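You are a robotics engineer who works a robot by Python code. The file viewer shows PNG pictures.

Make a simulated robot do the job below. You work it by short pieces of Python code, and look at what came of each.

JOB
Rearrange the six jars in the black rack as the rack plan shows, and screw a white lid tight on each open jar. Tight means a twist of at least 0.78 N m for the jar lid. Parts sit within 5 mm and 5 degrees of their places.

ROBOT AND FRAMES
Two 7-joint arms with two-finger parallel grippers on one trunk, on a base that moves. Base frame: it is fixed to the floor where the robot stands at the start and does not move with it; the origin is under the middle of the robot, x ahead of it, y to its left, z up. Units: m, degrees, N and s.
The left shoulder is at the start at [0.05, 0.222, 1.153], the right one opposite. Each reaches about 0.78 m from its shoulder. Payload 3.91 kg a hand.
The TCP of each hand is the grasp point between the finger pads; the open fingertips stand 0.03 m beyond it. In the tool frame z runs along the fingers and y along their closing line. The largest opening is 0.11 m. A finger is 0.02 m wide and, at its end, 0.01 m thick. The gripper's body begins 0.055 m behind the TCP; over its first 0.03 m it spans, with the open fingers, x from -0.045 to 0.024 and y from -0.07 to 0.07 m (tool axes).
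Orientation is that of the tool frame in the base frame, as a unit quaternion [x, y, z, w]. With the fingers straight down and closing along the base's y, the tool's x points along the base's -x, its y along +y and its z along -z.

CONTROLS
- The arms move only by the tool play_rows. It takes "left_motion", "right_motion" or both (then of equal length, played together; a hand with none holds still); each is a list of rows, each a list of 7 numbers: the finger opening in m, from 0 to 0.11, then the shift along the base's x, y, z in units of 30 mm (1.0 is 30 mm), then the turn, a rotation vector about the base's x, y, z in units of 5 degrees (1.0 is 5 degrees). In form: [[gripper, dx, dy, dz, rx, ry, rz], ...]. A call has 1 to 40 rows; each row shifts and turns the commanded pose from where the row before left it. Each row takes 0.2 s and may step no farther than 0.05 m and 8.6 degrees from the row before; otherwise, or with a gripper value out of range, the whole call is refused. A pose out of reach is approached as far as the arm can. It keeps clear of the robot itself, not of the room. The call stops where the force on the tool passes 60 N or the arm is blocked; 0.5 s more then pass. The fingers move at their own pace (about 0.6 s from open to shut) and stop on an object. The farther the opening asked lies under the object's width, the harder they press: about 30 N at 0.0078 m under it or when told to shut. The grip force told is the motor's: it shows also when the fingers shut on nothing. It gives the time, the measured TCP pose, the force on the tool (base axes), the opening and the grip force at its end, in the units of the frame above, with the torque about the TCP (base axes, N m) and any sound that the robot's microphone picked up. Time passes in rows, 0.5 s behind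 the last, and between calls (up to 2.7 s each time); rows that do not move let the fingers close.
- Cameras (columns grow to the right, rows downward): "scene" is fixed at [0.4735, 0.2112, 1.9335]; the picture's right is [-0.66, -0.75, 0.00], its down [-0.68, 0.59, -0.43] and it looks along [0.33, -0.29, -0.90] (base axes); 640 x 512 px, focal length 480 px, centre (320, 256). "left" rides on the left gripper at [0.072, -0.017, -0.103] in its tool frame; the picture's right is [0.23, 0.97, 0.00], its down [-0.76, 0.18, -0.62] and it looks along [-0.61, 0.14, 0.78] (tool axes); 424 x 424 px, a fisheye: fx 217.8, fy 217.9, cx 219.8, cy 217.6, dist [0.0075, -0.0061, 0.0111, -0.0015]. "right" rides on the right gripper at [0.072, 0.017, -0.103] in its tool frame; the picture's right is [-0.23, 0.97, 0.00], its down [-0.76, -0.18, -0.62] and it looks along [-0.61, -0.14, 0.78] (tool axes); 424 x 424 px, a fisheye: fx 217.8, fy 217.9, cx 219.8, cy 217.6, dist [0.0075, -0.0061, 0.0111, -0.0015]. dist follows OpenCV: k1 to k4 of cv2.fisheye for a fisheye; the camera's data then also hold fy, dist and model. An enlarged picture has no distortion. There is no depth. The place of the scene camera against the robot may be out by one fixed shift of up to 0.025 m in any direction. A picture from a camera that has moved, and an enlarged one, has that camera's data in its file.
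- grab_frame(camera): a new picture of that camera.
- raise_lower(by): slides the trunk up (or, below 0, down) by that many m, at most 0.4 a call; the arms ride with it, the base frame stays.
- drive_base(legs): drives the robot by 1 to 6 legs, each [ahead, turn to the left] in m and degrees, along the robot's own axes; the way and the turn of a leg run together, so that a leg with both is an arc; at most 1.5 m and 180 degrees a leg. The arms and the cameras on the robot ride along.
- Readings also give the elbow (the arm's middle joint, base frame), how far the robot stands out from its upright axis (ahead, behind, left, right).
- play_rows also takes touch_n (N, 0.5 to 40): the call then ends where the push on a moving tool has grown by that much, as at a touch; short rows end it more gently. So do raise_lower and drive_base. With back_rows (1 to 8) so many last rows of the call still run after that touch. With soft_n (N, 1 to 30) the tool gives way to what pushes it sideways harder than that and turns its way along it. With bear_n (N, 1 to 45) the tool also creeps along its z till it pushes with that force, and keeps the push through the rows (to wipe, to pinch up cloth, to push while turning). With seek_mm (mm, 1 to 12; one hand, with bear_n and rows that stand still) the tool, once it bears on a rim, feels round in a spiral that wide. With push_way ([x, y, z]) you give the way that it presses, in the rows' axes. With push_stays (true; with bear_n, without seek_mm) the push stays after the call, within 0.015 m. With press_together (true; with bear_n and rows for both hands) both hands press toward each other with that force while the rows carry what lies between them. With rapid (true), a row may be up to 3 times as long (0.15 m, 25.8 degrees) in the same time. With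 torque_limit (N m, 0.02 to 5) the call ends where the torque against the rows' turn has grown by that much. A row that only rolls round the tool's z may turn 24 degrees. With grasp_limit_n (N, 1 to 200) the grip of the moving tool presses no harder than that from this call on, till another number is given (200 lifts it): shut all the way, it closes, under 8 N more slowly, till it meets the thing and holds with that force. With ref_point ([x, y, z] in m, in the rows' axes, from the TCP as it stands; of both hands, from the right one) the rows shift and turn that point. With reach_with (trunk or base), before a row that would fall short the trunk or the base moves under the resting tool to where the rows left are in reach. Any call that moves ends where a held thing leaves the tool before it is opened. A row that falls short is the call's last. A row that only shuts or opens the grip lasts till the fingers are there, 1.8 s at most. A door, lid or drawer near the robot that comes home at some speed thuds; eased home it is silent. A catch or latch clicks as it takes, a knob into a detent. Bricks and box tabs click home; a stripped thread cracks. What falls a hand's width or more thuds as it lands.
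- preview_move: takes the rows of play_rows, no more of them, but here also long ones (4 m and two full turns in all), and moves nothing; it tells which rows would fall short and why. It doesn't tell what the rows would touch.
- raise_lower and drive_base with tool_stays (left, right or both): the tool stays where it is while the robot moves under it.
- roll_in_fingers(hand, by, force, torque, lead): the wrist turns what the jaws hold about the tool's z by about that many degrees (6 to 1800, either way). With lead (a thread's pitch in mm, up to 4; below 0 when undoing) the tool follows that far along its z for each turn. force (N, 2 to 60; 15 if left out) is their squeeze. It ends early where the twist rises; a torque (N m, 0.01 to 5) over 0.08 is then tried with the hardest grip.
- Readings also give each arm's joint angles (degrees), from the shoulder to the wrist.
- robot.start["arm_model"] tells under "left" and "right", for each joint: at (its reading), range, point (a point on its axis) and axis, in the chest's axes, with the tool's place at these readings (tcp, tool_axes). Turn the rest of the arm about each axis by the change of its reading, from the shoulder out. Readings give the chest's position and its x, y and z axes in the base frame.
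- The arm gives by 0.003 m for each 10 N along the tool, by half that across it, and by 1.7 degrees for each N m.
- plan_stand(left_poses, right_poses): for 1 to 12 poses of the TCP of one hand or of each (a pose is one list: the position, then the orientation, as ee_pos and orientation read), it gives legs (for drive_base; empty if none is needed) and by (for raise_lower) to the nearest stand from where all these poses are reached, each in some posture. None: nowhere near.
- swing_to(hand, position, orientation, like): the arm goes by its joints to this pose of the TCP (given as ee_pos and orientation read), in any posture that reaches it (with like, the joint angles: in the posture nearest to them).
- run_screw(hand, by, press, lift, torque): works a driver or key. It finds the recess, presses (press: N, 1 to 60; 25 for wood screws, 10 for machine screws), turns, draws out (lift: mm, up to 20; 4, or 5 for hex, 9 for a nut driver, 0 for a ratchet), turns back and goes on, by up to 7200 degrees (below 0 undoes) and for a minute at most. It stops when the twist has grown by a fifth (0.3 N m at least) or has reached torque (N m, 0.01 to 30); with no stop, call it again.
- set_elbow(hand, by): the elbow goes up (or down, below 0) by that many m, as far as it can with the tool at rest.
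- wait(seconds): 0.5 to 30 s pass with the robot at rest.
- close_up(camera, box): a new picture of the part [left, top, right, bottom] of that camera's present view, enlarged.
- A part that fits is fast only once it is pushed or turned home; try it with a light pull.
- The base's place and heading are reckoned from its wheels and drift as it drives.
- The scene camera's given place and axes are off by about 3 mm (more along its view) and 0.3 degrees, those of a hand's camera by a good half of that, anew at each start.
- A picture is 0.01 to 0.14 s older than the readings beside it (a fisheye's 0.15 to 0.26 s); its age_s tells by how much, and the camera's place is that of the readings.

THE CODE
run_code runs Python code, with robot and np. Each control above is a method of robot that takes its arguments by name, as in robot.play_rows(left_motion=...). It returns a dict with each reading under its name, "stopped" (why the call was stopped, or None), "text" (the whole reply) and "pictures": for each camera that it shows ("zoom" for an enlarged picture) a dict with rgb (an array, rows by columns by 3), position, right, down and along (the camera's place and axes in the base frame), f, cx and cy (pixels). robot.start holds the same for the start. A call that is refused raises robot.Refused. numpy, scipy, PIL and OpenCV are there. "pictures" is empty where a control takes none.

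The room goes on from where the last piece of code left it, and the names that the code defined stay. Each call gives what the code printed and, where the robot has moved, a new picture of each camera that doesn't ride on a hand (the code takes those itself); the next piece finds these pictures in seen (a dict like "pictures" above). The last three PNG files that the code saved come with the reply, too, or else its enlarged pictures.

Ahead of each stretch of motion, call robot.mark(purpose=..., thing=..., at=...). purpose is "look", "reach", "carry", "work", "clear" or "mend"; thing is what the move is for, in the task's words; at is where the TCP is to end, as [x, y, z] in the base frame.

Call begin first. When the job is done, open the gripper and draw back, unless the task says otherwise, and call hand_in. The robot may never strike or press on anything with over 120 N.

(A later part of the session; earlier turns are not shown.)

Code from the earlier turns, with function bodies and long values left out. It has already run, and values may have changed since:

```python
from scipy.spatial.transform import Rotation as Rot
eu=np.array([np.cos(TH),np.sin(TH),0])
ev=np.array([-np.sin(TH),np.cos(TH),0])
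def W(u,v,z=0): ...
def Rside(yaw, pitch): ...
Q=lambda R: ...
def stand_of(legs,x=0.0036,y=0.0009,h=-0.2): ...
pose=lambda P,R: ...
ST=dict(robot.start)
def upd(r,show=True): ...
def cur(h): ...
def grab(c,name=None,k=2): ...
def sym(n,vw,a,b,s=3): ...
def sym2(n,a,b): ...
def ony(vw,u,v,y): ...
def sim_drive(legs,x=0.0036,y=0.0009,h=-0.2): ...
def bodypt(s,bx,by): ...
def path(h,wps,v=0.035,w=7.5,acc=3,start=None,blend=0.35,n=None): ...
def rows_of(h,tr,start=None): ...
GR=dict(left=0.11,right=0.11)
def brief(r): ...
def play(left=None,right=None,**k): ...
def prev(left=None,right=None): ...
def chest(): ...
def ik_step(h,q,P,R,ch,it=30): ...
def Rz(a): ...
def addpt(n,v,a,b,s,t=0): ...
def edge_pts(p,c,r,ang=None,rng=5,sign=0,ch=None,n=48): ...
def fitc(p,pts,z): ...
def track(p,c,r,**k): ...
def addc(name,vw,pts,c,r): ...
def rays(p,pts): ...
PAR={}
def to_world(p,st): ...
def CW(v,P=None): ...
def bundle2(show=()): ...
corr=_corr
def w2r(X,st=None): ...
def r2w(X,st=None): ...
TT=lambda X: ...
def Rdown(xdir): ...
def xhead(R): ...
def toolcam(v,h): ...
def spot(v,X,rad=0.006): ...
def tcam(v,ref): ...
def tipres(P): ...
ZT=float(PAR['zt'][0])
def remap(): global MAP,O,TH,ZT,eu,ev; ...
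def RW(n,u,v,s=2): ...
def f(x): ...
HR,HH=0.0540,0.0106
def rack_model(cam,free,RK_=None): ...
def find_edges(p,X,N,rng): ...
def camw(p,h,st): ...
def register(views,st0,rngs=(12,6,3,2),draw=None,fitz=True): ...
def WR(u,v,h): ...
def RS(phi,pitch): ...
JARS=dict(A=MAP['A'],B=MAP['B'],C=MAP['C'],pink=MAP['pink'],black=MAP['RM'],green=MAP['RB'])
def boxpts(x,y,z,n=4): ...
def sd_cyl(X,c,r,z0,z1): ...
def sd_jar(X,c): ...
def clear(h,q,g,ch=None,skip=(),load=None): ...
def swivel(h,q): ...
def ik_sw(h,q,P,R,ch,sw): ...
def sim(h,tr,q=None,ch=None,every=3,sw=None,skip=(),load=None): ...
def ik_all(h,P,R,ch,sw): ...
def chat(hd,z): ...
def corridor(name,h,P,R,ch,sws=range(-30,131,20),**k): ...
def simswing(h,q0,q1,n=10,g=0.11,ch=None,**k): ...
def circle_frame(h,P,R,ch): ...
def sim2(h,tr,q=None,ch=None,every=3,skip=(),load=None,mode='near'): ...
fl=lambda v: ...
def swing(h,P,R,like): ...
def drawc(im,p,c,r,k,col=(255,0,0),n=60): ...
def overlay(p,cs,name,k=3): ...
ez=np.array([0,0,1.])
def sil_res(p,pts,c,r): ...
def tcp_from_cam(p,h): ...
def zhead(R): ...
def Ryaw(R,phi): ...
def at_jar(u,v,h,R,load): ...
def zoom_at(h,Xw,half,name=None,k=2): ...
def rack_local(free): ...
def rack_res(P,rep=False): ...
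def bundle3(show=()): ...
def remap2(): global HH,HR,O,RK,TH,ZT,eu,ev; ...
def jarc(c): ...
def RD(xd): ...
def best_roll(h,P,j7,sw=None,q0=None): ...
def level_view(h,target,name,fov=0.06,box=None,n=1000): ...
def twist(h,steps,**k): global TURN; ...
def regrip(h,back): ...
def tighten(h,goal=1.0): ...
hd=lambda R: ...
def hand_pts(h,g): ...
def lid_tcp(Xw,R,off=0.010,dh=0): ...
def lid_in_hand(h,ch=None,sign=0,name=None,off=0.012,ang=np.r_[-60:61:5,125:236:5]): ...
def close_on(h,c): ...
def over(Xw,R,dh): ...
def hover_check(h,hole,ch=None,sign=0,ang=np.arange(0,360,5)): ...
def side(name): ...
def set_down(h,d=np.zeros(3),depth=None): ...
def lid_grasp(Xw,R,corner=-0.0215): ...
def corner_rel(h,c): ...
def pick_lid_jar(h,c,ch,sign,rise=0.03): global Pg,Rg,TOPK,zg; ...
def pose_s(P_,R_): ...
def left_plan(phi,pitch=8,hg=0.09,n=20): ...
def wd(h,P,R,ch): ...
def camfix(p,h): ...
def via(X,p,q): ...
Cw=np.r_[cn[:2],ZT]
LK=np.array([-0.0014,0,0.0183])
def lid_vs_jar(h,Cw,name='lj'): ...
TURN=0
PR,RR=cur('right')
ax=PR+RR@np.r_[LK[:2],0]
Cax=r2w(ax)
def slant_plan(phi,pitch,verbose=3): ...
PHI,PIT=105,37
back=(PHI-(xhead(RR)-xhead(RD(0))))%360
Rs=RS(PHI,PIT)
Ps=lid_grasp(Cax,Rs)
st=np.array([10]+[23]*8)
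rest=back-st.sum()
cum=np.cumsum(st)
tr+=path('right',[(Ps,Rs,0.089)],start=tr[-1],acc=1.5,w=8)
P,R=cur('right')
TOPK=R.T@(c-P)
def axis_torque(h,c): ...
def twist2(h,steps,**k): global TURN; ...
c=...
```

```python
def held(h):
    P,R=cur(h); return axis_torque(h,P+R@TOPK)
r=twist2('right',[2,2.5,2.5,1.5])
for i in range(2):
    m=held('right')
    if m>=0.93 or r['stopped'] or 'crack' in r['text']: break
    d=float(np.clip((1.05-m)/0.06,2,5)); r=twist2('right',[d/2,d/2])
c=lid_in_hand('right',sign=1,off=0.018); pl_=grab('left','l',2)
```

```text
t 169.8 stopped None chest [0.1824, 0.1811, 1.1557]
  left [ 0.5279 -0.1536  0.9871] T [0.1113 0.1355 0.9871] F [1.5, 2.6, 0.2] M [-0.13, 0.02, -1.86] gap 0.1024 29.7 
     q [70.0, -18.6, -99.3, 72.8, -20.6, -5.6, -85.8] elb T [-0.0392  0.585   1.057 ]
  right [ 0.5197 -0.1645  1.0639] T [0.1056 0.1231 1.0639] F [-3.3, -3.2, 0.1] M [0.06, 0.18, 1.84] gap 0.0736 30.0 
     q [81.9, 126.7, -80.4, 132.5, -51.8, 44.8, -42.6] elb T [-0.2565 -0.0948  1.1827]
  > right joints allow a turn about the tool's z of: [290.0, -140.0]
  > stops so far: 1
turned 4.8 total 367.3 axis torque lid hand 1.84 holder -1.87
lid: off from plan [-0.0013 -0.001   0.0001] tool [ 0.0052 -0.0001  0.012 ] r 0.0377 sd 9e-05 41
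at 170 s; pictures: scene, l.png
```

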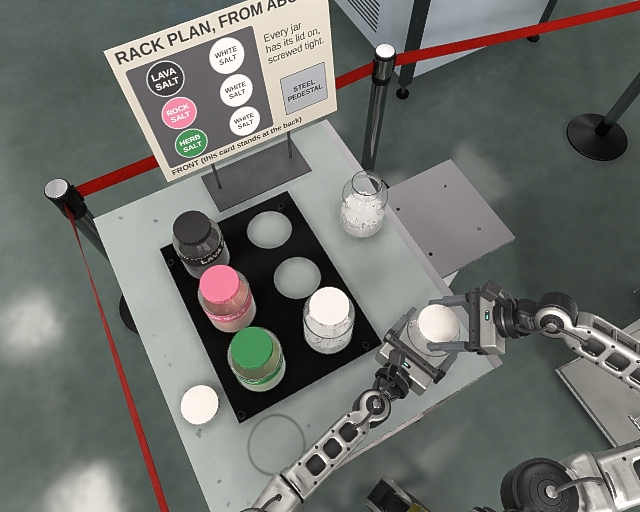

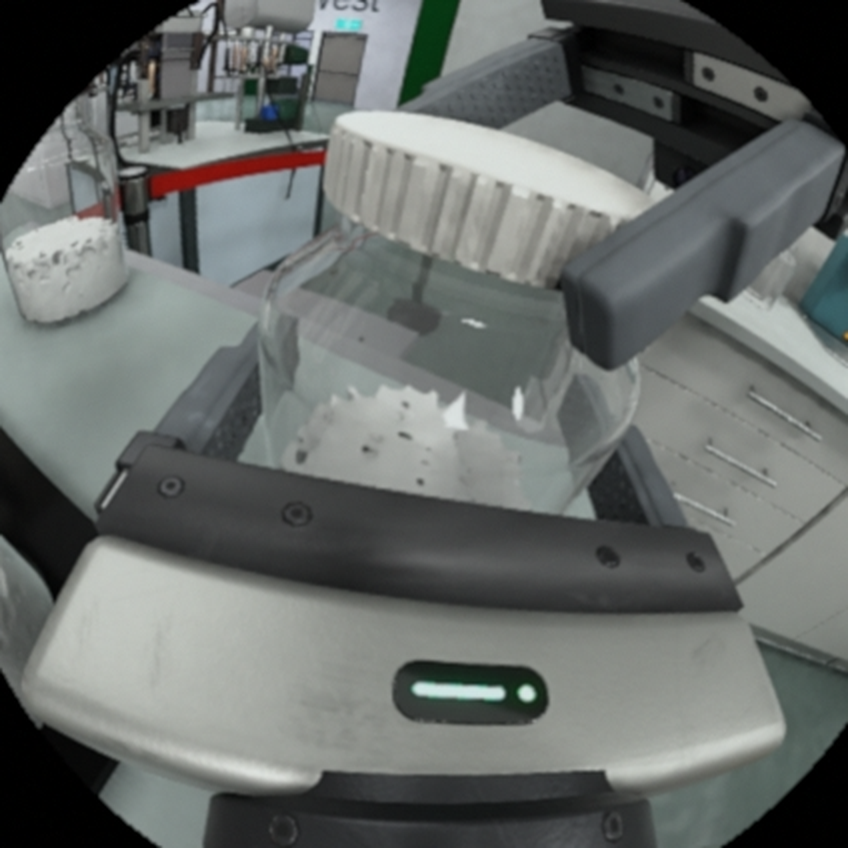

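```python
PL,RL=cur('left'); Pg,Rg=cur('right'); zg=Pg[2]
RLc=RS(-66,8); d=hd(RLc); Lw=w2r(MAP['lidL'],5); Lw[2]=ZT
tL1=[(PL,RLc,0.11)]+path('left',[(PL-0.10*d,RLc,0.11)],v=0.025,acc=2,start=(PL,RLc,0.11))
q1=sim('left',tL1,every=10,skip=('C',))
for xd in(-60,0,40):
    print('xd',xd)
    Rm=Rot.from_rotvec(0.45*Rot.from_matrix(RD(xd)@RLc.T).as_rotvec()).as_matrix()@RLc; Rm2=Rot.from_rotvec(0.85*Rot.from_matrix(RD(xd)@RLc.T).as_rotvec()).as_matrix()@RLc
    tL2=path('left',[(WR(0.06,0.46,0.14),Rm,0.1),(WR(0.17,0.60,0.14),Rm2,0.095),(Lw+0.075*ez,RD(xd),0.092)],start=tL1[-1])
    q2=sim('left',tL2+[(Lw+0.033*ez,RD(xd),0.092)],q=q1,every=3,skip=('C',)); prev(left=tL1+tL2)
```

```text
6 [0.071 0.227 0.987] [  73   -1 -103  100  -20  -20  -86] sw -5  [(0.028, 'box', 'table'), (0.041, 'wrist', 'table')]
worst (0.028, 'box', 'table', 0)
xd -60
2 [0.068 0.276 0.998] [  87    6 -108  109   -8  -21  -85] sw 9  [(0.047, 'box', 'table'), (0.052, 'fing', 'A')]
5 [0.064 0.376 1.019] [ 115   15 -122  120   10  -10  -82] sw 33  [(0.073, 'fing', 'green'), (0.085, 'fing', 'A')]
8 [0.073 0.471 1.036] [ 139   13 -141  117   17   13  -77] sw 57  [(0.053, 'fing', 'green'), (0.094, 'body', 'green')]
11 [0.132 0.552 1.037] [ 137   10 -145   96  -15   39  -50] sw 60  [(0.063, 'fing', 'green'), (0.103, 'body', 'green')]
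14 [0.198 0.598 1.008] [ 124    0 -146   68  -25   60  -46] sw 62  [(0.058, 'cam', 'green'), (0.081, 'fing', 'green')]
17 [0.233 0.597 0.972] [ 111   -8 -147   48  -30   69  -46] sw 62  [(0.026, 'cam', 'green'), (0.052, 'body', 'green')]
18 [0.233 0.597 0.93 ] [ 106   -8 -147   47  -33   66  -45] sw 60  [(0.016, 'cam', 'green'), (0.05, 'wrist', 'green')]
worst (0.016, 'cam', 'green', 18)
25 rows: every row is in reach
xd 0
2 [0.068 0.278 0.998] [  85    6 -107  111   -6  -27  -84] sw 6  [(0.045, 'box', 'table'), (0.051, 'fing', 'A')]
5 [0.064 0.379 1.02 ] [ 109   17 -115  125   21  -27  -80] sw 25  [(0.074, 'fing', 'green'), (0.082, 'box', 'table')]
8 [0.075 0.474 1.036] [ 141   13 -139  124   54   -5  -82] sw 56  [(0.072, 'fing', 'green'), (0.119, 'box', 'table')]
11 [0.132 0.552 1.037] [ 128   22 -127  103  120  -41 -150] sw 39  [(0.062, 'fing', 'green'), (0.105, 'body', 'green')]
14 [0.197 0.598 1.009] [ 117    9 -129   72  129  -63 -157] sw 42  [(0.032, 'fing', 'green'), (0.04, 'body', 'green')]
17 [0.233 0.597 0.972] [ 107   -2 -130   48  131  -74 -160] sw 44  [(0.019, 'body', 'green'), (0.022, 'fing', 'green')]
18 [0.233 0.597 0.93 ] [ 102   -3 -132   47  130  -70 -160] sw 44  [(0.014, 'body', 'green'), (0.022, 'fing', 'green')]
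worst (0.014, 'body', 'green', 18)
25 rows: every row is in reach
xd 40
2 [0.069 0.273 0.997] [  81    5 -105  111   -8  -30  -83] sw 2  [(0.041, 'box', 'table'), (0.051, 'fing', 'A')]
5 [0.064 0.365 1.017] [  95   17 -107  126   17  -41  -78] sw 12  [(0.072, 'box', 'table'), (0.082, 'fing', 'green')]
8 [0.066 0.453 1.034] [ 112   28 -110  131   47  -41  -79] sw 21  [(0.085, 'fing', 'green'), (0.107, 'box', 'table')]
11 [0.107 0.52  1.037] [ 122   28 -117  118   84  -42  -95] sw 29  [(0.063, 'fing', 'green'), (0.117, 'body', 'green')]
14 [0.156 0.58  1.035] [ 119   23 -117   96  108  -57 -109] sw 29  [(0.034, 'fing', 'green'), (0.071, 'body', 'green')]
17 [0.217 0.598 0.989] [ 107    7 -119   61  118  -73 -115] sw 32  [(0.029, 'fing', 'green'), (0.029, 'body', 'green')]
20 [0.233 0.597 0.93 ] [  98    0 -121   47  118  -74 -117] sw 32  [(0.018, 'body', 'green'), (0.033, 'fing', 'green')]
worst (0.018, 'body', 'green', 20)
27 rows: every row is in reach
at 170 s; pictures: scene
```

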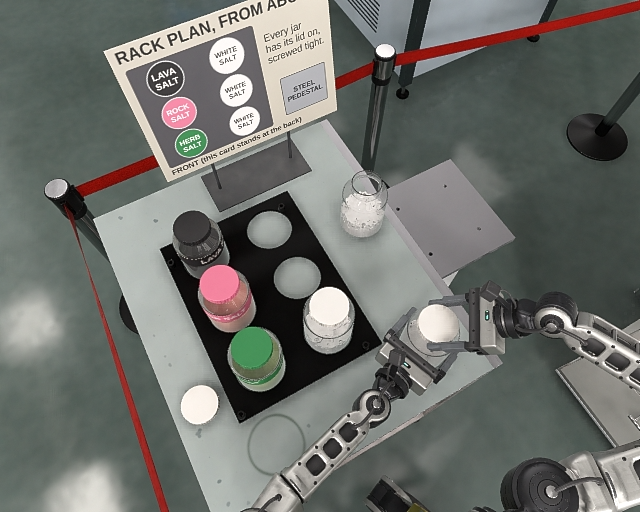

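```python
def ramp(s,a,b,e=0.2):
    ts=(np.clip((s-a)/(b-a),0,1))*(1+e)-e*(np.arange(40)+.5)/40; return float(np.clip(ts,0,1).mean())
def rollz(a): return Rot.from_rotvec([0,0,np.radians(a)]).as_matrix()
def left_to_lid(start,N=25,xd=88):
    tp=path('left',[(WR(0.05,0.45,0.14),None,0.105),(WR(0.09,0.63,0.16),None,0.1),(Lw+0.125*ez-0.03*eu+0.02*ev,None,0.095),(Lw+0.075*ez,None,0.092)],start=start,v=[0.04,0.035,0.02,0.015],n=N)
    out=[]
    for i,(P,_,g) in enumerate(tp):
        s=(i+1)/N; out.append((P,RS(-66,8+82*ramp(s,0.33,0.95))@rollz(-(xd+66)*ramp(s,0.0,1,0.12)),g))
    return out
def maxstep(tr,start):
    t=[start]+list(tr); return max(np.linalg.norm(b[0]-a[0]) for a,b in zip(t,t[1:])),max(np.degrees(Rot.from_matrix(b[1]@a[1].T).magnitude()) for a,b in zip(t,t[1:]))
tL2=left_to_lid(tL1[-1],N=29); print(maxstep(tL2,tL1[-1]))
q2=sim('left',tL2+[(Lw+0.033*ez,RD(88),0.092)],q=q1,every=3,skip=('C',)); prev(left=tL1+tL2)
for sv in(0.36,0.40):
    Sh=WR(0.075,sv,0.205)
    t3=path('left',[(Lw+0.10*ez-0.02*eu,None,0),(WR(0.10,0.56,0.205),RD(92),0),(Sh,RD(98),0)],start=(Lw+0.033*ez,RD(88),0))
    q3=sim('left',t3+[(Sh-0.024*ez,RD(98),0)],q=q2,every=3,skip=('C',))
```

```text
(np.float64(0.03246132200798762), np.float64(8.080708093538128))
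2 [0.066 0.274 0.998] [  73    9 -101  108  -16  -18  -82] sw -5  [(0.036, 'box', 'table'), (0.051, 'wrist', 'table')]
5 [0.058 0.369 1.019] [ 75  28 -98 120  -8 -10 -74] sw -4  [(0.055, 'box', 'table'), (0.059, 'body', 'table')]
8 [0.054 0.461 1.038] [ 80  46 -99 124   3   5 -64] sw 2  [(0.063, 'body', 'table'), (0.077, 'box', 'table')]
11 [0.071 0.545 1.047] [ 101   54 -116  118    8   21  -44] sw 15  [(0.072, 'body', 'table'), (0.101, 'box', 'table')]
14 [0.092 0.618 1.054] [ 127   48 -141  108    4   34  -14] sw 32  [(0.133, 'fing', 'green'), (0.136, 'box', 'table')]
17 [0.135 0.625 1.043] [ 130   32 -145   96   -4   39   17] sw 44  [(0.096, 'fing', 'green'), (0.15, 'box', 'table')]
20 [0.181 0.62  1.029] [ 127   17 -145   80  -14   48   49] sw 53  [(0.062, 'fing', 'green'), (0.107, 'body', 'green')]
23 [0.212 0.611 1.007] [ 120    3 -144   64  -25   60   78] sw 58  [(0.068, 'fing', 'green'), (0.072, 'box', 'green')]
26 [0.229 0.6   0.979] [ 113   -7 -147   50  -30   69   98] sw 62  [(0.038, 'box', 'green'), (0.066, 'wrist', 'green')]
29 [0.233 0.597 0.93 ] [ 106   -8 -147   47  -33   66  102] sw 60  [(0.035, 'box', 'green'), (0.05, 'wrist', 'green')]
worst (0.029, 'box', 'table', 0)
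36 rows: every row is in reach
2 [0.217 0.596 0.976] [ 115   -5 -146   56  -32   66  105] sw 61  [(0.035, 'box', 'green'), (0.062, 'wrist', 'green')]
5 [0.157 0.579 1.049] [ 132    0 -143   77  -29   65  113] sw 63  [(0.064, 'fing', 'green'), (0.065, 'box', 'green')]
8 [0.1   0.537 1.099] [ 145    0 -139   89  -25   66  121] sw 66  [(0.075, 'fing', 'green'), (0.105, 'body', 'green')]
11 [0.085 0.442 1.102] [ 147  -11 -132   85  -19   66  132] sw 72  [(0.065, 'fing', 'green'), (0.106, 'body', 'green')]
14 [0.076 0.365 1.102] [ 148  -21 -127   76  -15   69  140] sw 76  [(0.093, 'fing', 'A'), (0.096, 'fing', 'green')]
16 [0.075 0.36  1.078] [ 145  -22 -127   77  -17   66  142] sw 74  [(0.084, 'fing', 'A'), (0.093, 'fing', 'green')]
worst (0.035, 'box', 'green', 0)
2 [0.217 0.596 0.976] [ 115   -5 -146   56  -32   66  105] sw 61  [(0.035, 'box', 'green'), (0.062, 'wrist', 'green')]
5 [0.159 0.579 1.048] [ 132   -1 -143   76  -29   65  112] sw 63  [(0.063, 'box', 'green'), (0.064, 'fing', 'green')]
8 [0.101 0.54  1.098] [ 145    0 -139   89  -25   66  121] sw 66  [(0.076, 'fing', 'green'), (0.105, 'body', 'green')]
11 [0.083 0.448 1.102] [ 148  -10 -132   86  -19   66  132] sw 72  [(0.067, 'fing', 'green'), (0.106, 'body', 'green')]
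14 [0.075 0.4   1.102] [ 148  -16 -129   82  -16   67  138] sw 75  [(0.083, 'fing', 'green'), (0.113, 'body', 'green')]
15 [0.075 0.4   1.078] [ 147  -17 -130   84  -17   63  138] sw 75  [(0.075, 'fing', 'green'), (0.094, 'body', 'green')]
worst (0.035, 'box', 'green', 0)
at 170 s; pictures: scene
```

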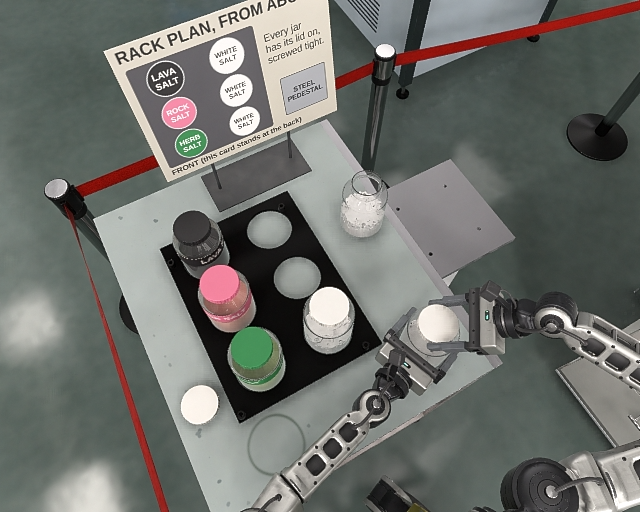

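```python
def left_to_lid(start,N=30,xd=88,yaw=-105,n1=9,n2=20):
    tp=path('left',[(WR(0.04,0.43,0.13),None,0.105),(WR(0.06,0.60,0.17),None,0.1),(Lw+0.15*ez-0.045*eu+0.03*ev,None,0.095),(Lw+0.075*ez,None,0.092)],start=start,v=[0.035,0.025,0.013,0.018],n=N)
    out=[]
    for i,(P,_,g) in enumerate(tp):
        k=i+1; out.append((P,RS(-66+(yaw+66)*ramp(k,0,n1),8+82*ramp(k,n1-2,n2))@rollz(-(xd-yaw)*ramp(k,n2,N,0.15)),g))
    return out
for yaw in(-95,-115):
    tL2=left_to_lid(tL1[-1],yaw=yaw,N=31); print(maxstep(tL2[:20],tL1[-1]),maxstep(tL2,tL1[-1]))
    q2=sim('left',tL2+[(Lw+0.033*ez,RD(88),0.092)],q=q1,every=3,skip=('C',)); prev(left=tL1+tL2)
    Sh=WR(0.075,0.39,0.205)
    t3=path('left',[(Lw+0.10*ez-0.02*eu,None,0),(WR(0.10,0.56,0.205),RD(92),0),(Sh,RD(98),0)],start=(Lw+0.033*ez,RD(88),0))
    q3=sim('left',t3+[(Sh-0.024*ez,RD(98),0)],q=q2,every=5,skip=('C',))
```

```text
(np.float64(0.03541222205021695), np.float64(7.569230769230782)) (np.float64(0.03541222205021695), np.float64(19.131818181818197))
2 [0.063 0.278 0.997] [  74   10 -100  105  -22   -4  -86] sw -4  [(0.038, 'box', 'table'), (0.051, 'wrist', 'table')]
5 [0.047 0.382 1.017] [ 74  29 -94 109 -22  23 -87] sw -4  [(0.059, 'box', 'table'), (0.071, 'wrist', 'table')]
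8 [0.045 0.469 1.036] [ 82  39 -94 105 -22  46 -85] sw 1  [(0.075, 'fing', 'green'), (0.084, 'box', 'table')]
11 [0.053 0.542 1.053] [ 102   43 -103  104  -34   58  -71] sw 9  [(0.092, 'fing', 'green'), (0.126, 'body', 'green')]
14 [0.069 0.599 1.065] [ 115   40 -109   99  -46   70  -64] sw 16  [(0.113, 'fing', 'green'), (0.148, 'body', 'green')]
17 [0.106 0.61  1.06 ] [ 121   26 -115   92  -57   76  -57] sw 26  [(0.104, 'fing', 'green'), (0.119, 'body', 'green')]
20 [0.144 0.618 1.054] [ 120   18 -118   81  -59   79  -54] sw 31  [(0.099, 'cam', 'green'), (0.106, 'fing', 'green')]
23 [0.182 0.624 1.045] [ 119   11 -126   68  -52   77   -6] sw 39  [(0.088, 'fing', 'green'), (0.091, 'body', 'green')]
26 [0.211 0.612 1.009] [ 116    2 -135   58  -43   72   45] sw 49  [(0.039, 'fing', 'green'), (0.042, 'body', 'green')]
29 [0.232 0.598 0.974] [ 111   -6 -143   48  -34   70   97] sw 58  [(0.034, 'box', 'green'), (0.062, 'wrist', 'green')]
31 [0.233 0.597 0.93 ] [ 106   -7 -146   47  -34   66  103] sw 59  [(0.035, 'box', 'green'), (0.05, 'wrist', 'green')]
worst (0.029, 'box', 'table', 0)
38 rows: every row is in reach
4 [0.18  0.586 1.028] [ 126   -1 -143   70  -31   66  110] sw 61  [(0.049, 'box', 'green'), (0.066, 'fing', 'green')]
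9 [0.092 0.506 1.102] [ 146   -3 -135   89  -24   66  126] sw 67  [(0.066, 'fing', 'green'), (0.104, 'body', 'green')]
14 [0.075 0.39  1.102] [ 148  -17 -128   80  -17   67  139] sw 74  [(0.086, 'fing', 'green'), (0.108, 'fing', 'A')]
15 [0.075 0.39  1.078] [ 146  -18 -129   82  -18   64  140] sw 74  [(0.078, 'fing', 'green'), (0.096, 'body', 'green')]
worst (0.035, 'box', 'green', 0)
(np.float64(0.03541222205021695), np.float64(7.569230769230779)) (np.float64(0.03541222205021695), np.float64(21.22272727272729))
2 [0.063 0.278 0.997] [ 73  10 -98 101 -23   6 -86] sw -6  [(0.038, 'box', 'table'), (0.051, 'wrist', 'table')]
5 [0.047 0.382 1.017] [ 74  24 -91  97 -21  44 -90] sw -6  [(0.053, 'body', 'green'), (0.059, 'box', 'table')]
8 [0.045 0.469 1.036] [ 81  28 -91  89 -21  71 -91] sw -1  [(0.061, 'body', 'green'), (0.067, 'fing', 'green')]
11 [0.053 0.542 1.053] [ 96  35 -96  91 -33  78 -84] sw 5  [(0.09, 'fing', 'green'), (0.105, 'body', 'green')]
14 [0.069 0.599 1.065] [ 107   35 -101   91  -47   84  -80] sw 10  [(0.112, 'fing', 'green'), (0.133, 'body', 'green')]
17 [0.106 0.61  1.06 ] [ 114   27 -106   89  -62   84  -75] sw 18  [(0.094, 'fing', 'green'), (0.107, 'body', 'green')]
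20 [0.144 0.618 1.054] [ 114   20 -109   81  -66   84  -70] sw 22  [(0.089, 'fing', 'green'), (0.094, 'body', 'green')]
23 [0.182 0.624 1.045] [ 114   14 -116   68  -60   81  -16] sw 30  [(0.096, 'cam', 'green'), (0.101, 'fing', 'green')]
26 [0.211 0.612 1.009] [ 112    5 -125   58  -54   76   42] sw 38  [(0.039, 'fing', 'green'), (0.045, 'body', 'green')]
29 [0.232 0.598 0.974] [ 108   -3 -133   48  -46   73  100] sw 47  [(0.034, 'box', 'green'), (0.062, 'wrist', 'green')]
31 [0.233 0.597 0.93 ] [ 103   -4 -136   47  -46   69  107] sw 48  [(0.035, 'box', 'green'), (0.05, 'wrist', 'green')]
worst (0.029, 'box', 'table', 0)
38 rows: every row is in reach
4 [0.18  0.586 1.028] [ 122    4 -133   70  -43   70  116] sw 49  [(0.049, 'box', 'green'), (0.066, 'fing', 'green')]
9 [0.092 0.506 1.102] [ 139    3 -126   89  -36   70  135] sw 55  [(0.066, 'fing', 'green'), (0.104, 'body', 'green')]
14 [0.075 0.39  1.102] [ 141  -13 -120   80  -30   71  147] sw 61  [(0.086, 'fing', 'green'), (0.108, 'fing', 'A')]
15 [0.075 0.39  1.078] [ 139  -14 -121   82  -31   67  148] sw 61  [(0.078, 'fing', 'green'), (0.096, 'body', 'green')]
worst (0.035, 'box', 'green', 0)
at 170 s; pictures: scene
```

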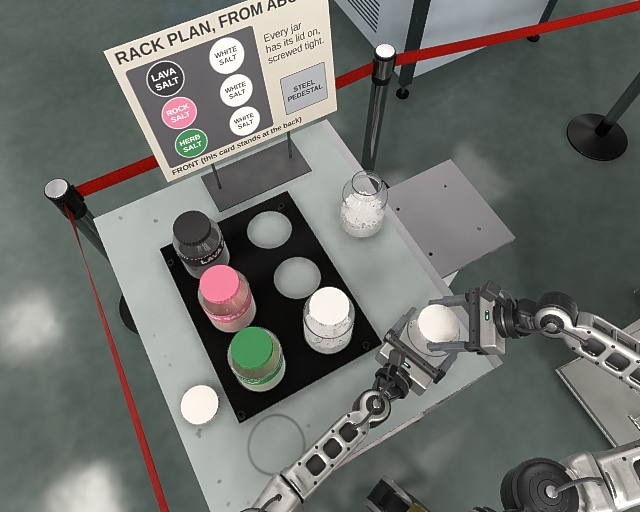

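```python
PL,RL=cur('left'); Pg,Rg=cur('right'); zg=Pg[2]; d=hd(RS(-68,8))
tL1=[(PL,RL,0.11)]+path('left',[(PL-0.10*d,RL,0.11)],v=0.022,acc=2,start=(PL,RL,0.11))
zs=[0,0,0.002,0.005,0.011,0.020,0.030,0.036]
tR1=[(Pg+z*ez,Rg,0.0) for z in zs]; print(len(tL1),len(tR1))
robot.mark(purpose='carry',thing='white salt jar',at=fl(over(MAP['RB'],RS(8,37),0)))
r=play(left=tL1,right=tR1)
c=lid_in_hand('right',sign=1,off=0.018); P,R=cur('right'); print('slip',R.T@(c-P)-TOPK, pose_s(P,R),pose_s(*cur('left')))
pv=level_view('left',w2r(Cw,5)+0.12*ez,'lv',fov=0.15,box=[130,0,400,260]); pl_=grab('left','l',2)
```

```text
8 8
t 172.2 stopped None chest [0.1828, 0.1809, 1.1557]
  left [ 0.5109 -0.0562  0.9872] T [0.0738 0.227  0.9872] F [-0.3, -0.7, -0.1] M [0.02, -0.02, 0.02] gap 0.1102 0.0 
     q [72.4, 0.0, -101.9, 99.3, -20.9, -17.2, -86.0] elb T [-0.0436  0.6806  1.0577]
  right [ 0.5201 -0.1669  1.0996] T [0.1065 0.1209 1.0996] F [0.1, -0.6, -9.1] M [-0.05, 0.05, -0.01] gap 0.0736 29.8 
     q [80.2, 127.6, -71.0, 132.9, -51.3, 47.2, -34.4] elb T [-0.2629 -0.0938  1.1923]
  > left joints allow a turn about the tool's z of: [160.0, -210.0]
  > right joints allow a turn about the tool's z of: [270.0, -150.0]
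  > stops so far: 1
lid: off from plan [-0.0014 -0.0009  0.0001] tool [ 0.0052 -0.0001  0.012 ] r 0.0377 sd 8e-05 41
slip [-0.0001  0.0001  0.0001] [0.107 0.121 1.1  ] phi 49 pitch 37 [0.074 0.227 0.987] phi -67 pitch 7
right in view = [-0.9937 -0.112   0.    ] mm/px 0.3
at 172 s; pictures: scene, lv.png, l.png
```

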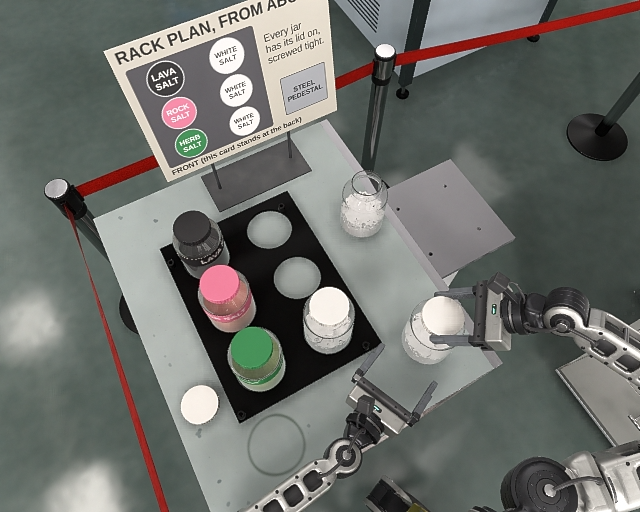

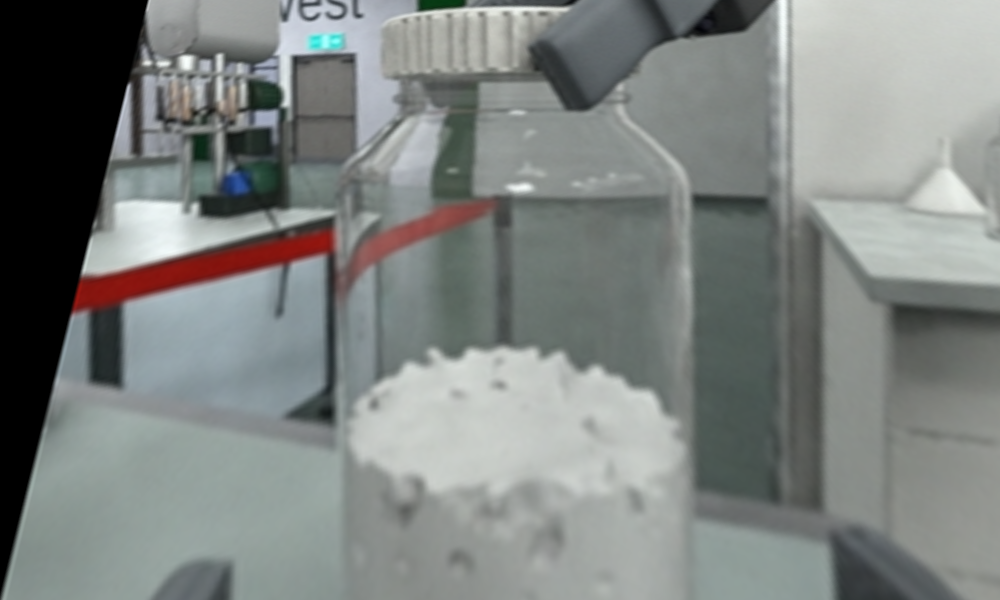

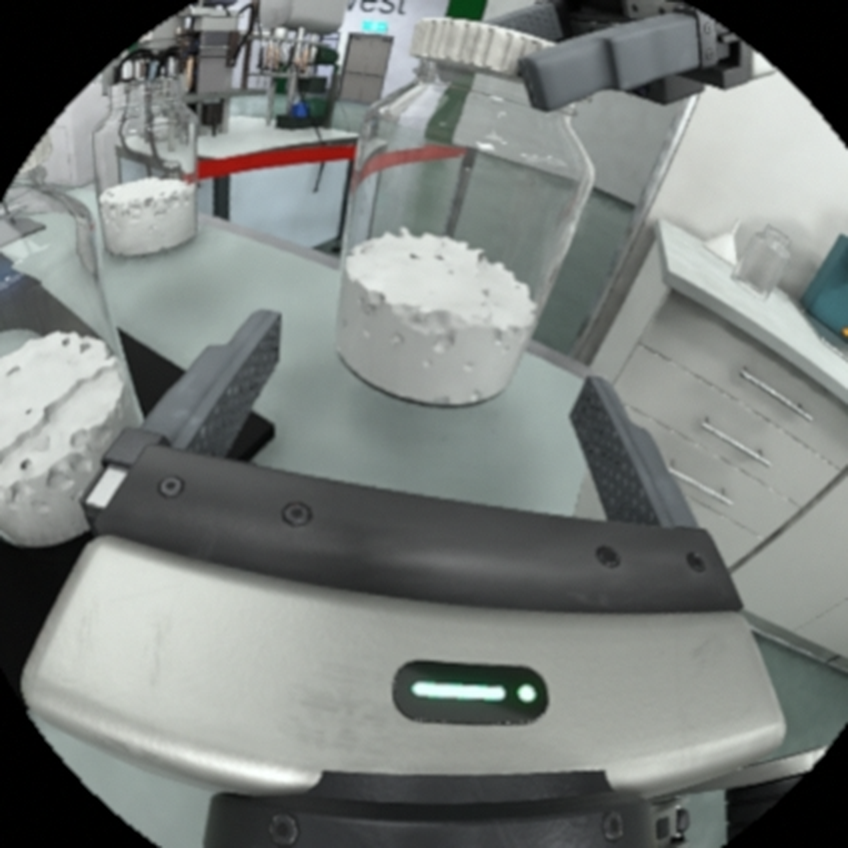

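```python
P,R=cur('right'); load=TOPK+R.T@(-0.1635*ez); JARS.pop('C',None)
def wp(u,v,phi,dh): Rk=Ryaw(R,phi); return (over(W(u,v,ZT),Rk,dh),Rk,0.0)
Re=Ryaw(R,9)
tR2=path('right',[wp(0.26,0.145,38,0.04),wp(0.365,0.2,27,0.036),wp(0.44,0.26,17,0.028),(over(MAP['RB'],Re,0.021),Re,0.0)],v=0.02,acc=4,n=30)
qR=sim('right',tR2+[(tR2[-1][0]-0.025*ez,Re,0)],every=3,load=load)
PL,RL=cur('left')
tL2=left_to_lid((PL,RL,0.11),yaw=-105,N=30,n2=19); print(maxstep(tL2[:19],(PL,RL)),maxstep(tL2,(PL,RL)))
sim('left',tL2,every=5); prev(left=tL2,right=tR2+[(tR2[-1][0]-0.025*ez,Re,0)])
```

```text
2 [0.126 0.123 1.1  ] [ 78 124 -70 131 -54  45 -31] sw 2  [(0.09, 'load', 'A'), (0.139, 'fing', 'A')]
5 [0.176 0.129 1.102] [ 71 115 -64 125 -62  42 -21] sw 3  [(0.062, 'load', 'A'), (0.099, 'fing', 'A')]
8 [0.229 0.135 1.103] [ 66 105 -58 118 -73  43 -10] sw 0  [(0.045, 'load', 'A'), (0.068, 'fing', 'A')]
11 [0.278 0.152 1.103] [ 64  93 -53 111 -87  47   3] sw -6  [(0.037, 'load', 'A'), (0.05, 'fing', 'A')]
14 [0.324 0.178 1.101] [  66   80  -51  105 -101   53   13] sw -13  [(0.039, 'load', 'A'), (0.047, 'fing', 'A')]
17 [0.368 0.206 1.098] [  69   68  -52   97 -112   58   20] sw -18  [(0.042, 'load', 'B'), (0.052, 'fing', 'B')]
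20 [0.409 0.24  1.094] [  73   57  -55   87 -122   61   26] sw -21  [(0.059, 'load', 'B'), (0.061, 'fing', 'B')]
23 [0.453 0.266 1.09 ] [  77   46  -57   74 -129   61   27] sw -24  [(0.075, 'body', 'B'), (0.079, 'box', 'A')]
26 [0.501 0.284 1.086] [  81   35  -59   54 -132   57   25] sw -27  [(0.068, 'load', 'black'), (0.076, 'fore', 'A')]
29 [0.519 0.291 1.085] [  84   29  -59   44 -133   55   23] sw -28  [(0.06, 'load', 'black'), (0.069, 'fing', 'black')]
30 [0.519 0.291 1.06 ] [  81   30  -60   45 -134   52   24] sw -27  [(0.054, 'fore', 'A'), (0.059, 'fing', 'black')]
worst (0.035, 'load', 'A', 12)
(np.float64(0.03673630385661745), np.float64(8.200000000000012)) (np.float64(0.03673630385661745), np.float64(20.177272727272758))
4 [0.053 0.352 1.012] [ 74  23 -94 104 -23  23 -87] sw -5  [(0.053, 'box', 'table'), (0.065, 'wrist', 'table')]
9 [0.048 0.501 1.044] [ 89  37 -95  98 -26  63 -83] sw 3  [(0.078, 'fing', 'green'), (0.089, 'body', 'green')]
14 [0.075 0.602 1.064] [ 112   36 -105   95  -49   78  -70] sw 14  [(0.11, 'fing', 'green'), (0.136, 'body', 'green')]
19 [0.14  0.617 1.054] [ 117   20 -113   82  -63   81  -61] sw 26  [(0.097, 'fing', 'green'), (0.102, 'body', 'green')]
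24 [0.201 0.619 1.026] [ 115    7 -126   62  -52   76   26] sw 40  [(0.048, 'fing', 'green'), (0.054, 'body', 'green')]
29 [0.233 0.597 0.972] [ 109   -5 -139   48  -39   71  105] sw 53  [(0.035, 'box', 'green'), (0.06, 'wrist', 'green')]
worst (0.03, 'box', 'table', 0)
31 rows: every row is in reach
at 172 s; pictures: scene
```

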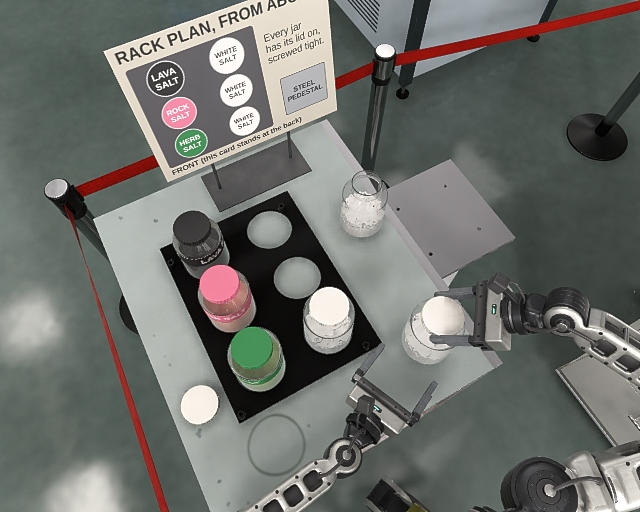

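```python
try:
    r=play(left=tL2,right=tR2)
    dh_=hover_check('right','RB',sign=1); pr_=grab('right','r',2); pl_=grab('left','l',2)
except robot.Refused as e: print('refused',e); GR['left']=0.11
```

```text
refused row 21 steps farther than a row can; nothing moved
at 172 s; pictures: scene
```

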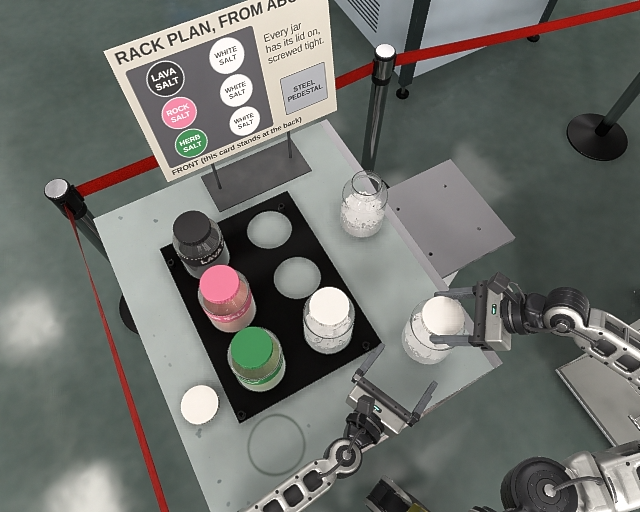

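```python
def left_to_lid(start,N=33,xd=85,yaw=-92):
    tp=path('left',[(WR(0.04,0.45,0.14),None,0.105),(WR(0.06,0.61,0.17),None,0.1),(Lw+0.14*ez-0.04*eu+0.03*ev,None,0.095),(Lw+0.075*ez,None,0.092)],start=start,v=[0.04,0.022,0.011,0.015],n=N)
    out=[]
    for i,(P,_,g) in enumerate(tp):
        k=i+1; out.append((P,RS(-67.5+(yaw+67.5)*ramp(k,0,7),8+82*ramp(k,6,N-2))@rollz(-(xd-yaw)*ramp(k,5,N,0.1)),g))
    return out
tL2=left_to_lid((PL,RL,0.11)); print(maxstep(tL2,(PL,RL)))
q2=sim('left',tL2+[(Lw+0.033*ez,RD(85),0.092)],every=3)
tR2=path('right',[wp(0.26,0.145,38,0.04),wp(0.365,0.2,27,0.036),wp(0.44,0.26,17,0.028),(over(MAP['RB'],Re,0.021),Re,0.0)],v=0.02,acc=4,n=28)
t3=path('left',[(Lw+0.10*ez-0.02*eu,None,0),(WR(0.10,0.56,0.205),RD(100),0),(WR(0.075,0.40,0.205),RD(120),0)],start=(Lw+0.033*ez,RD(85),0))
q3=sim('left',t3,q=q2,every=5)
prev(left=tL2+[(Lw+0.033*ez,RD(85),0.092)]+t3[2::3],right=tR2)
```

```text
(np.float64(0.04158665343152818), np.float64(7.98906942696249))
2 [0.065 0.287 1.001] [ 74  12 -99 104 -23   1 -86] sw -5  [(0.042, 'box', 'table'), (0.054, 'fing', 'A')]
5 [0.047 0.407 1.027] [ 75  32 -92 107 -20  32 -87] sw -4  [(0.068, 'box', 'table'), (0.071, 'body', 'green')]
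8 [0.045 0.493 1.045] [ 85  44 -97 107 -15  46 -72] sw 3  [(0.081, 'fing', 'green'), (0.086, 'box', 'table')]
11 [0.054 0.56  1.058] [  99   49 -107  103  -17   56  -47] sw 11  [(0.105, 'body', 'table'), (0.109, 'fing', 'green')]
14 [0.069 0.609 1.064] [ 111   47 -115   96  -21   64  -24] sw 17  [(0.153, 'fing', 'green'), (0.164, 'box', 'table')]
17 [0.102 0.615 1.058] [ 118   38 -123   89  -23   64   -2] sw 26  [(0.133, 'fing', 'green'), (0.17, 'box', 'table')]
20 [0.135 0.62  1.05 ] [ 122   26 -131   81  -24   65   19] sw 37  [(0.089, 'fing', 'green'), (0.131, 'body', 'green')]
23 [0.168 0.624 1.043] [ 124   15 -138   72  -24   67   40] sw 49  [(0.068, 'fing', 'green'), (0.105, 'body', 'green')]
26 [0.198 0.622 1.027] [ 123    2 -146   62  -23   68   62] sw 61  [(0.065, 'fing', 'green'), (0.075, 'body', 'green')]
29 [0.222 0.606 0.99 ] [ 116   -5 -146   54  -30   69   87] sw 62  [(0.047, 'box', 'green'), (0.067, 'body', 'green')]
32 [0.233 0.597 0.972] [ 111   -8 -147   48  -30   69   99] sw 62  [(0.034, 'box', 'green'), (0.06, 'wrist', 'green')]
33 [0.233 0.597 0.93 ] [ 107   -8 -147   47  -33   66  100] sw 60  [(0.034, 'box', 'green'), (0.05, 'wrist', 'green')]
worst (0.03, 'box', 'table', 0)
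4 [0.182 0.587 1.026] [ 127   -2 -144   69  -30   66  109] sw 63  [(0.049, 'box', 'green'), (0.066, 'fing', 'green')]
9 [0.093 0.513 1.102] [ 148   -4 -139   89  -19   64  134] sw 72  [(0.074, 'fing', 'green'), (0.108, 'body', 'green')]
14 [0.075 0.4   1.102] [ 152  -19 -133   82   -9   66  155] sw 81  [(0.083, 'fing', 'green'), (0.113, 'body', 'green')]
worst (0.033, 'box', 'green', 1)
39 rows: every row is in reach
at 172 s; pictures: scene
```

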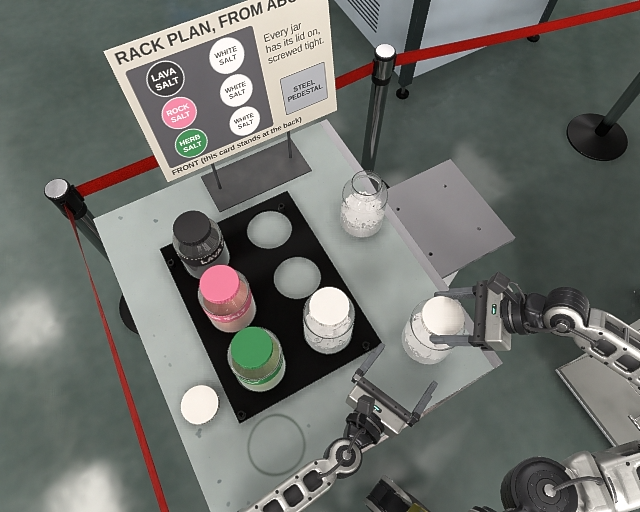

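```python
r=play(left=tL2,right=tR2)
dh_=hover_check('right','RB',sign=1); pr_=grab('right','r',2); pl_=grab('left','l',2)
```

```text
t 179.7 stopped None chest [0.1828, 0.1797, 1.155]
  left [0.7474 0.2738 0.9726] T [0.2341 0.6    0.9726] F [0.2, -0.3, -0.4] M [0.02, 0.02, 0.01] gap 0.0921 0.3 
     q [104.8, -0.7, -125.0, 47.2, -54.5, 76.4, 106.0] elb T [-0.0344  0.6849  1.2194]
  right [ 0.9612 -0.0901  1.0837] T [0.5209 0.2904 1.0837] F [0.0, 0.3, -7.6] M [0.02, 0.08, -0.02] gap 0.0736 29.8 
     q [84.1, 28.8, -60.3, 43.3, -132.3, 54.3, 23.0] elb T [0.1151 0.1532 1.1368]
  > left joints allow a turn about the tool's z of: [280.0, -70.0]
  > right joints allow a turn about the tool's z of: [160.0, -200.0]
  > stops so far: 1
lid: off from plan [-0.0006 -0.0005  0.0012] tool [0.0067 0.0005 0.0062] r 0.0381 sd 0.00028 32
rise 0.0198 kin off [-0.0019 -0.0011] scene off [0.001  0.0038] r 0.038 sd 0.00031 tilt [-0.104  -0.0034]
at 180 s; pictures: scene, ov.png, r.png, l.png
```

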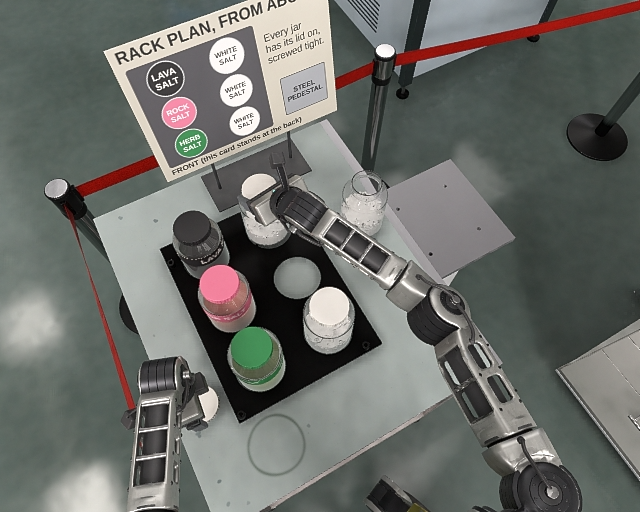

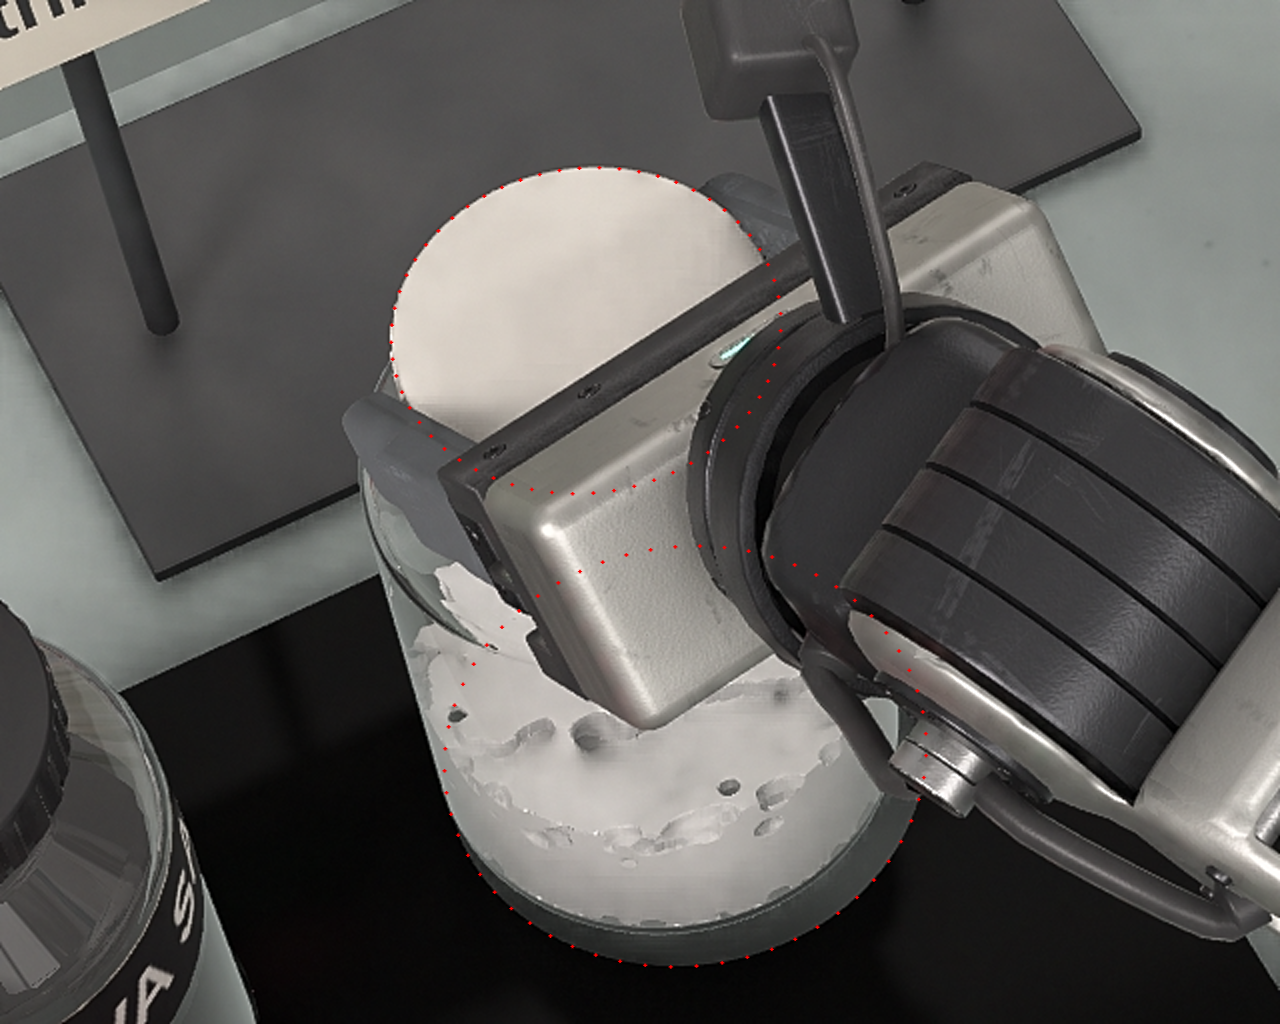

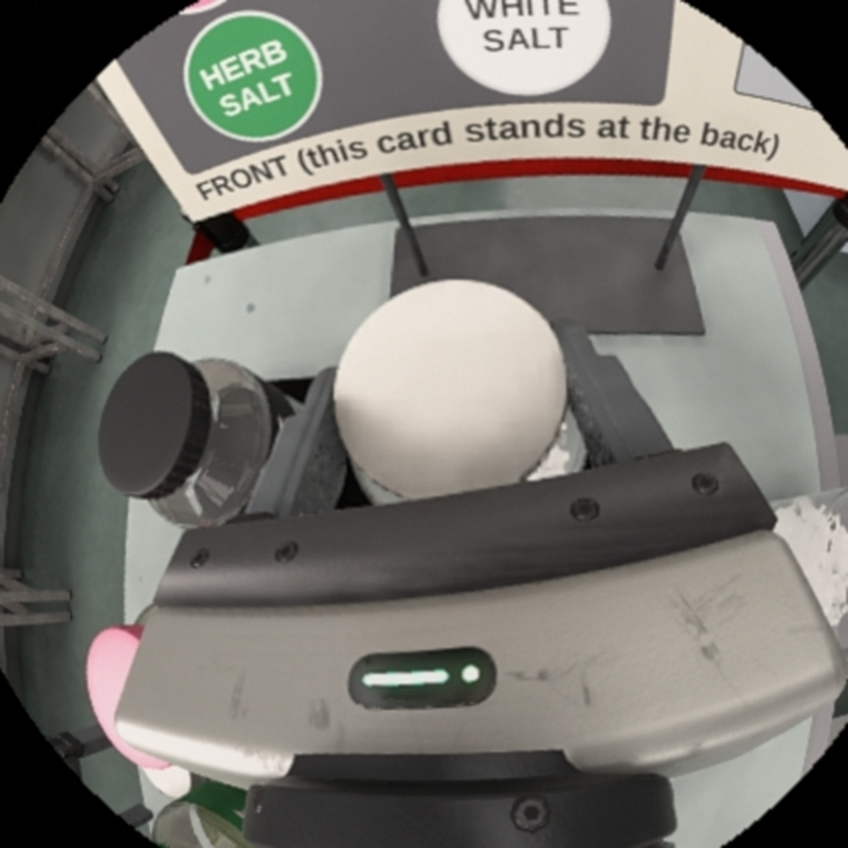

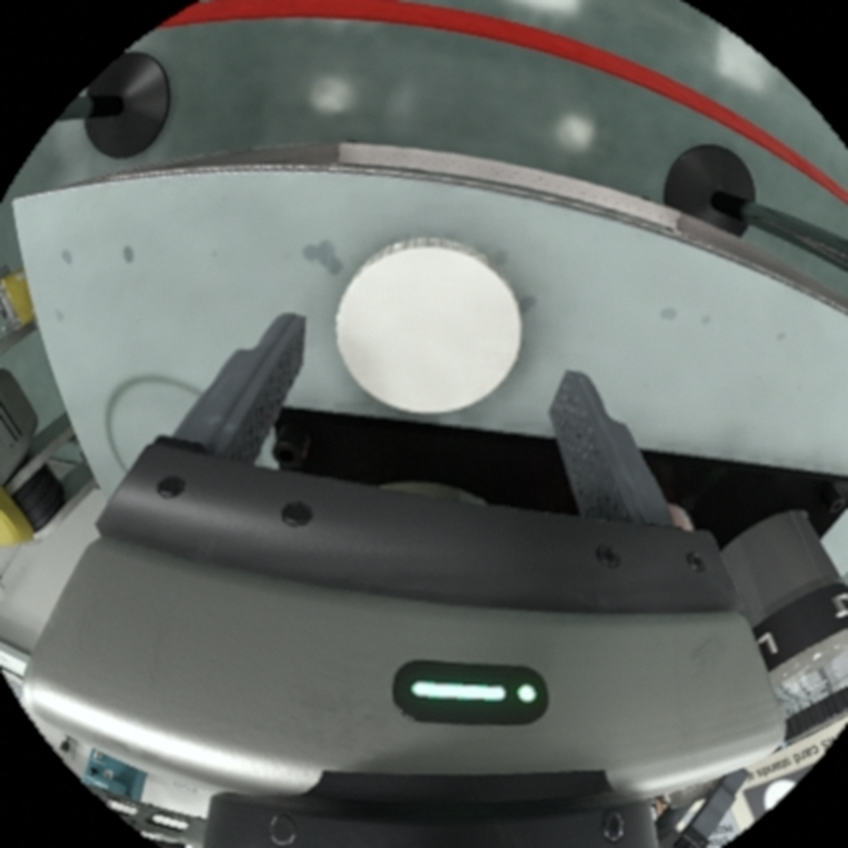

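```python
c=lid_in_hand('right',sign=1,off=0.018); P,R=cur('right'); rise=P[2]-zg
ps=corr(zoom_at('scene',MAP['RB']+.04*ez,36),PAR['scene'])
for nm,off in(('a',np.array([0.001,0.0038,0])),):
    cb=MAP['RB']+off+rise*ez; overlay(ps,[(cb+0.003*ez,.0513),(cb+.118*ez,.0513),(MAP['RB']+HH*ez,HR)],nm,2)
a0=np.degrees(np.arctan2(*(ps['position']-MAP['RB'])[1::-1]))
pts,cb,r_,sd=track(ps,MAP['RB']+[0.001,0.003,rise+0.003],.0513,sign=0,ang=a0+np.arange(-70,71,4),rng=6); print(cb-MAP['RB'],r_,sd,len(pts))
ps2=corr(zoom_at('scene',MAP['B']+.04*ez,36),PAR['scene']); overlay(ps2,[(MAP['B']+0.003*ez,.0513),(MAP['B']+.118*ez,.0513),(MAP['B']+.162*ez,.0334)],'b',2)
```

```text
lid: off from plan [-0.0016  0.0002 -0.0002] tool [ 0.005  -0.0001  0.0122] r 0.0376 sd 8e-05 41
[0.0032 0.0019 0.0228] 0.05226958849533497 0.00034349774774784125 34
at 180 s; pictures: a.png, b.png
```

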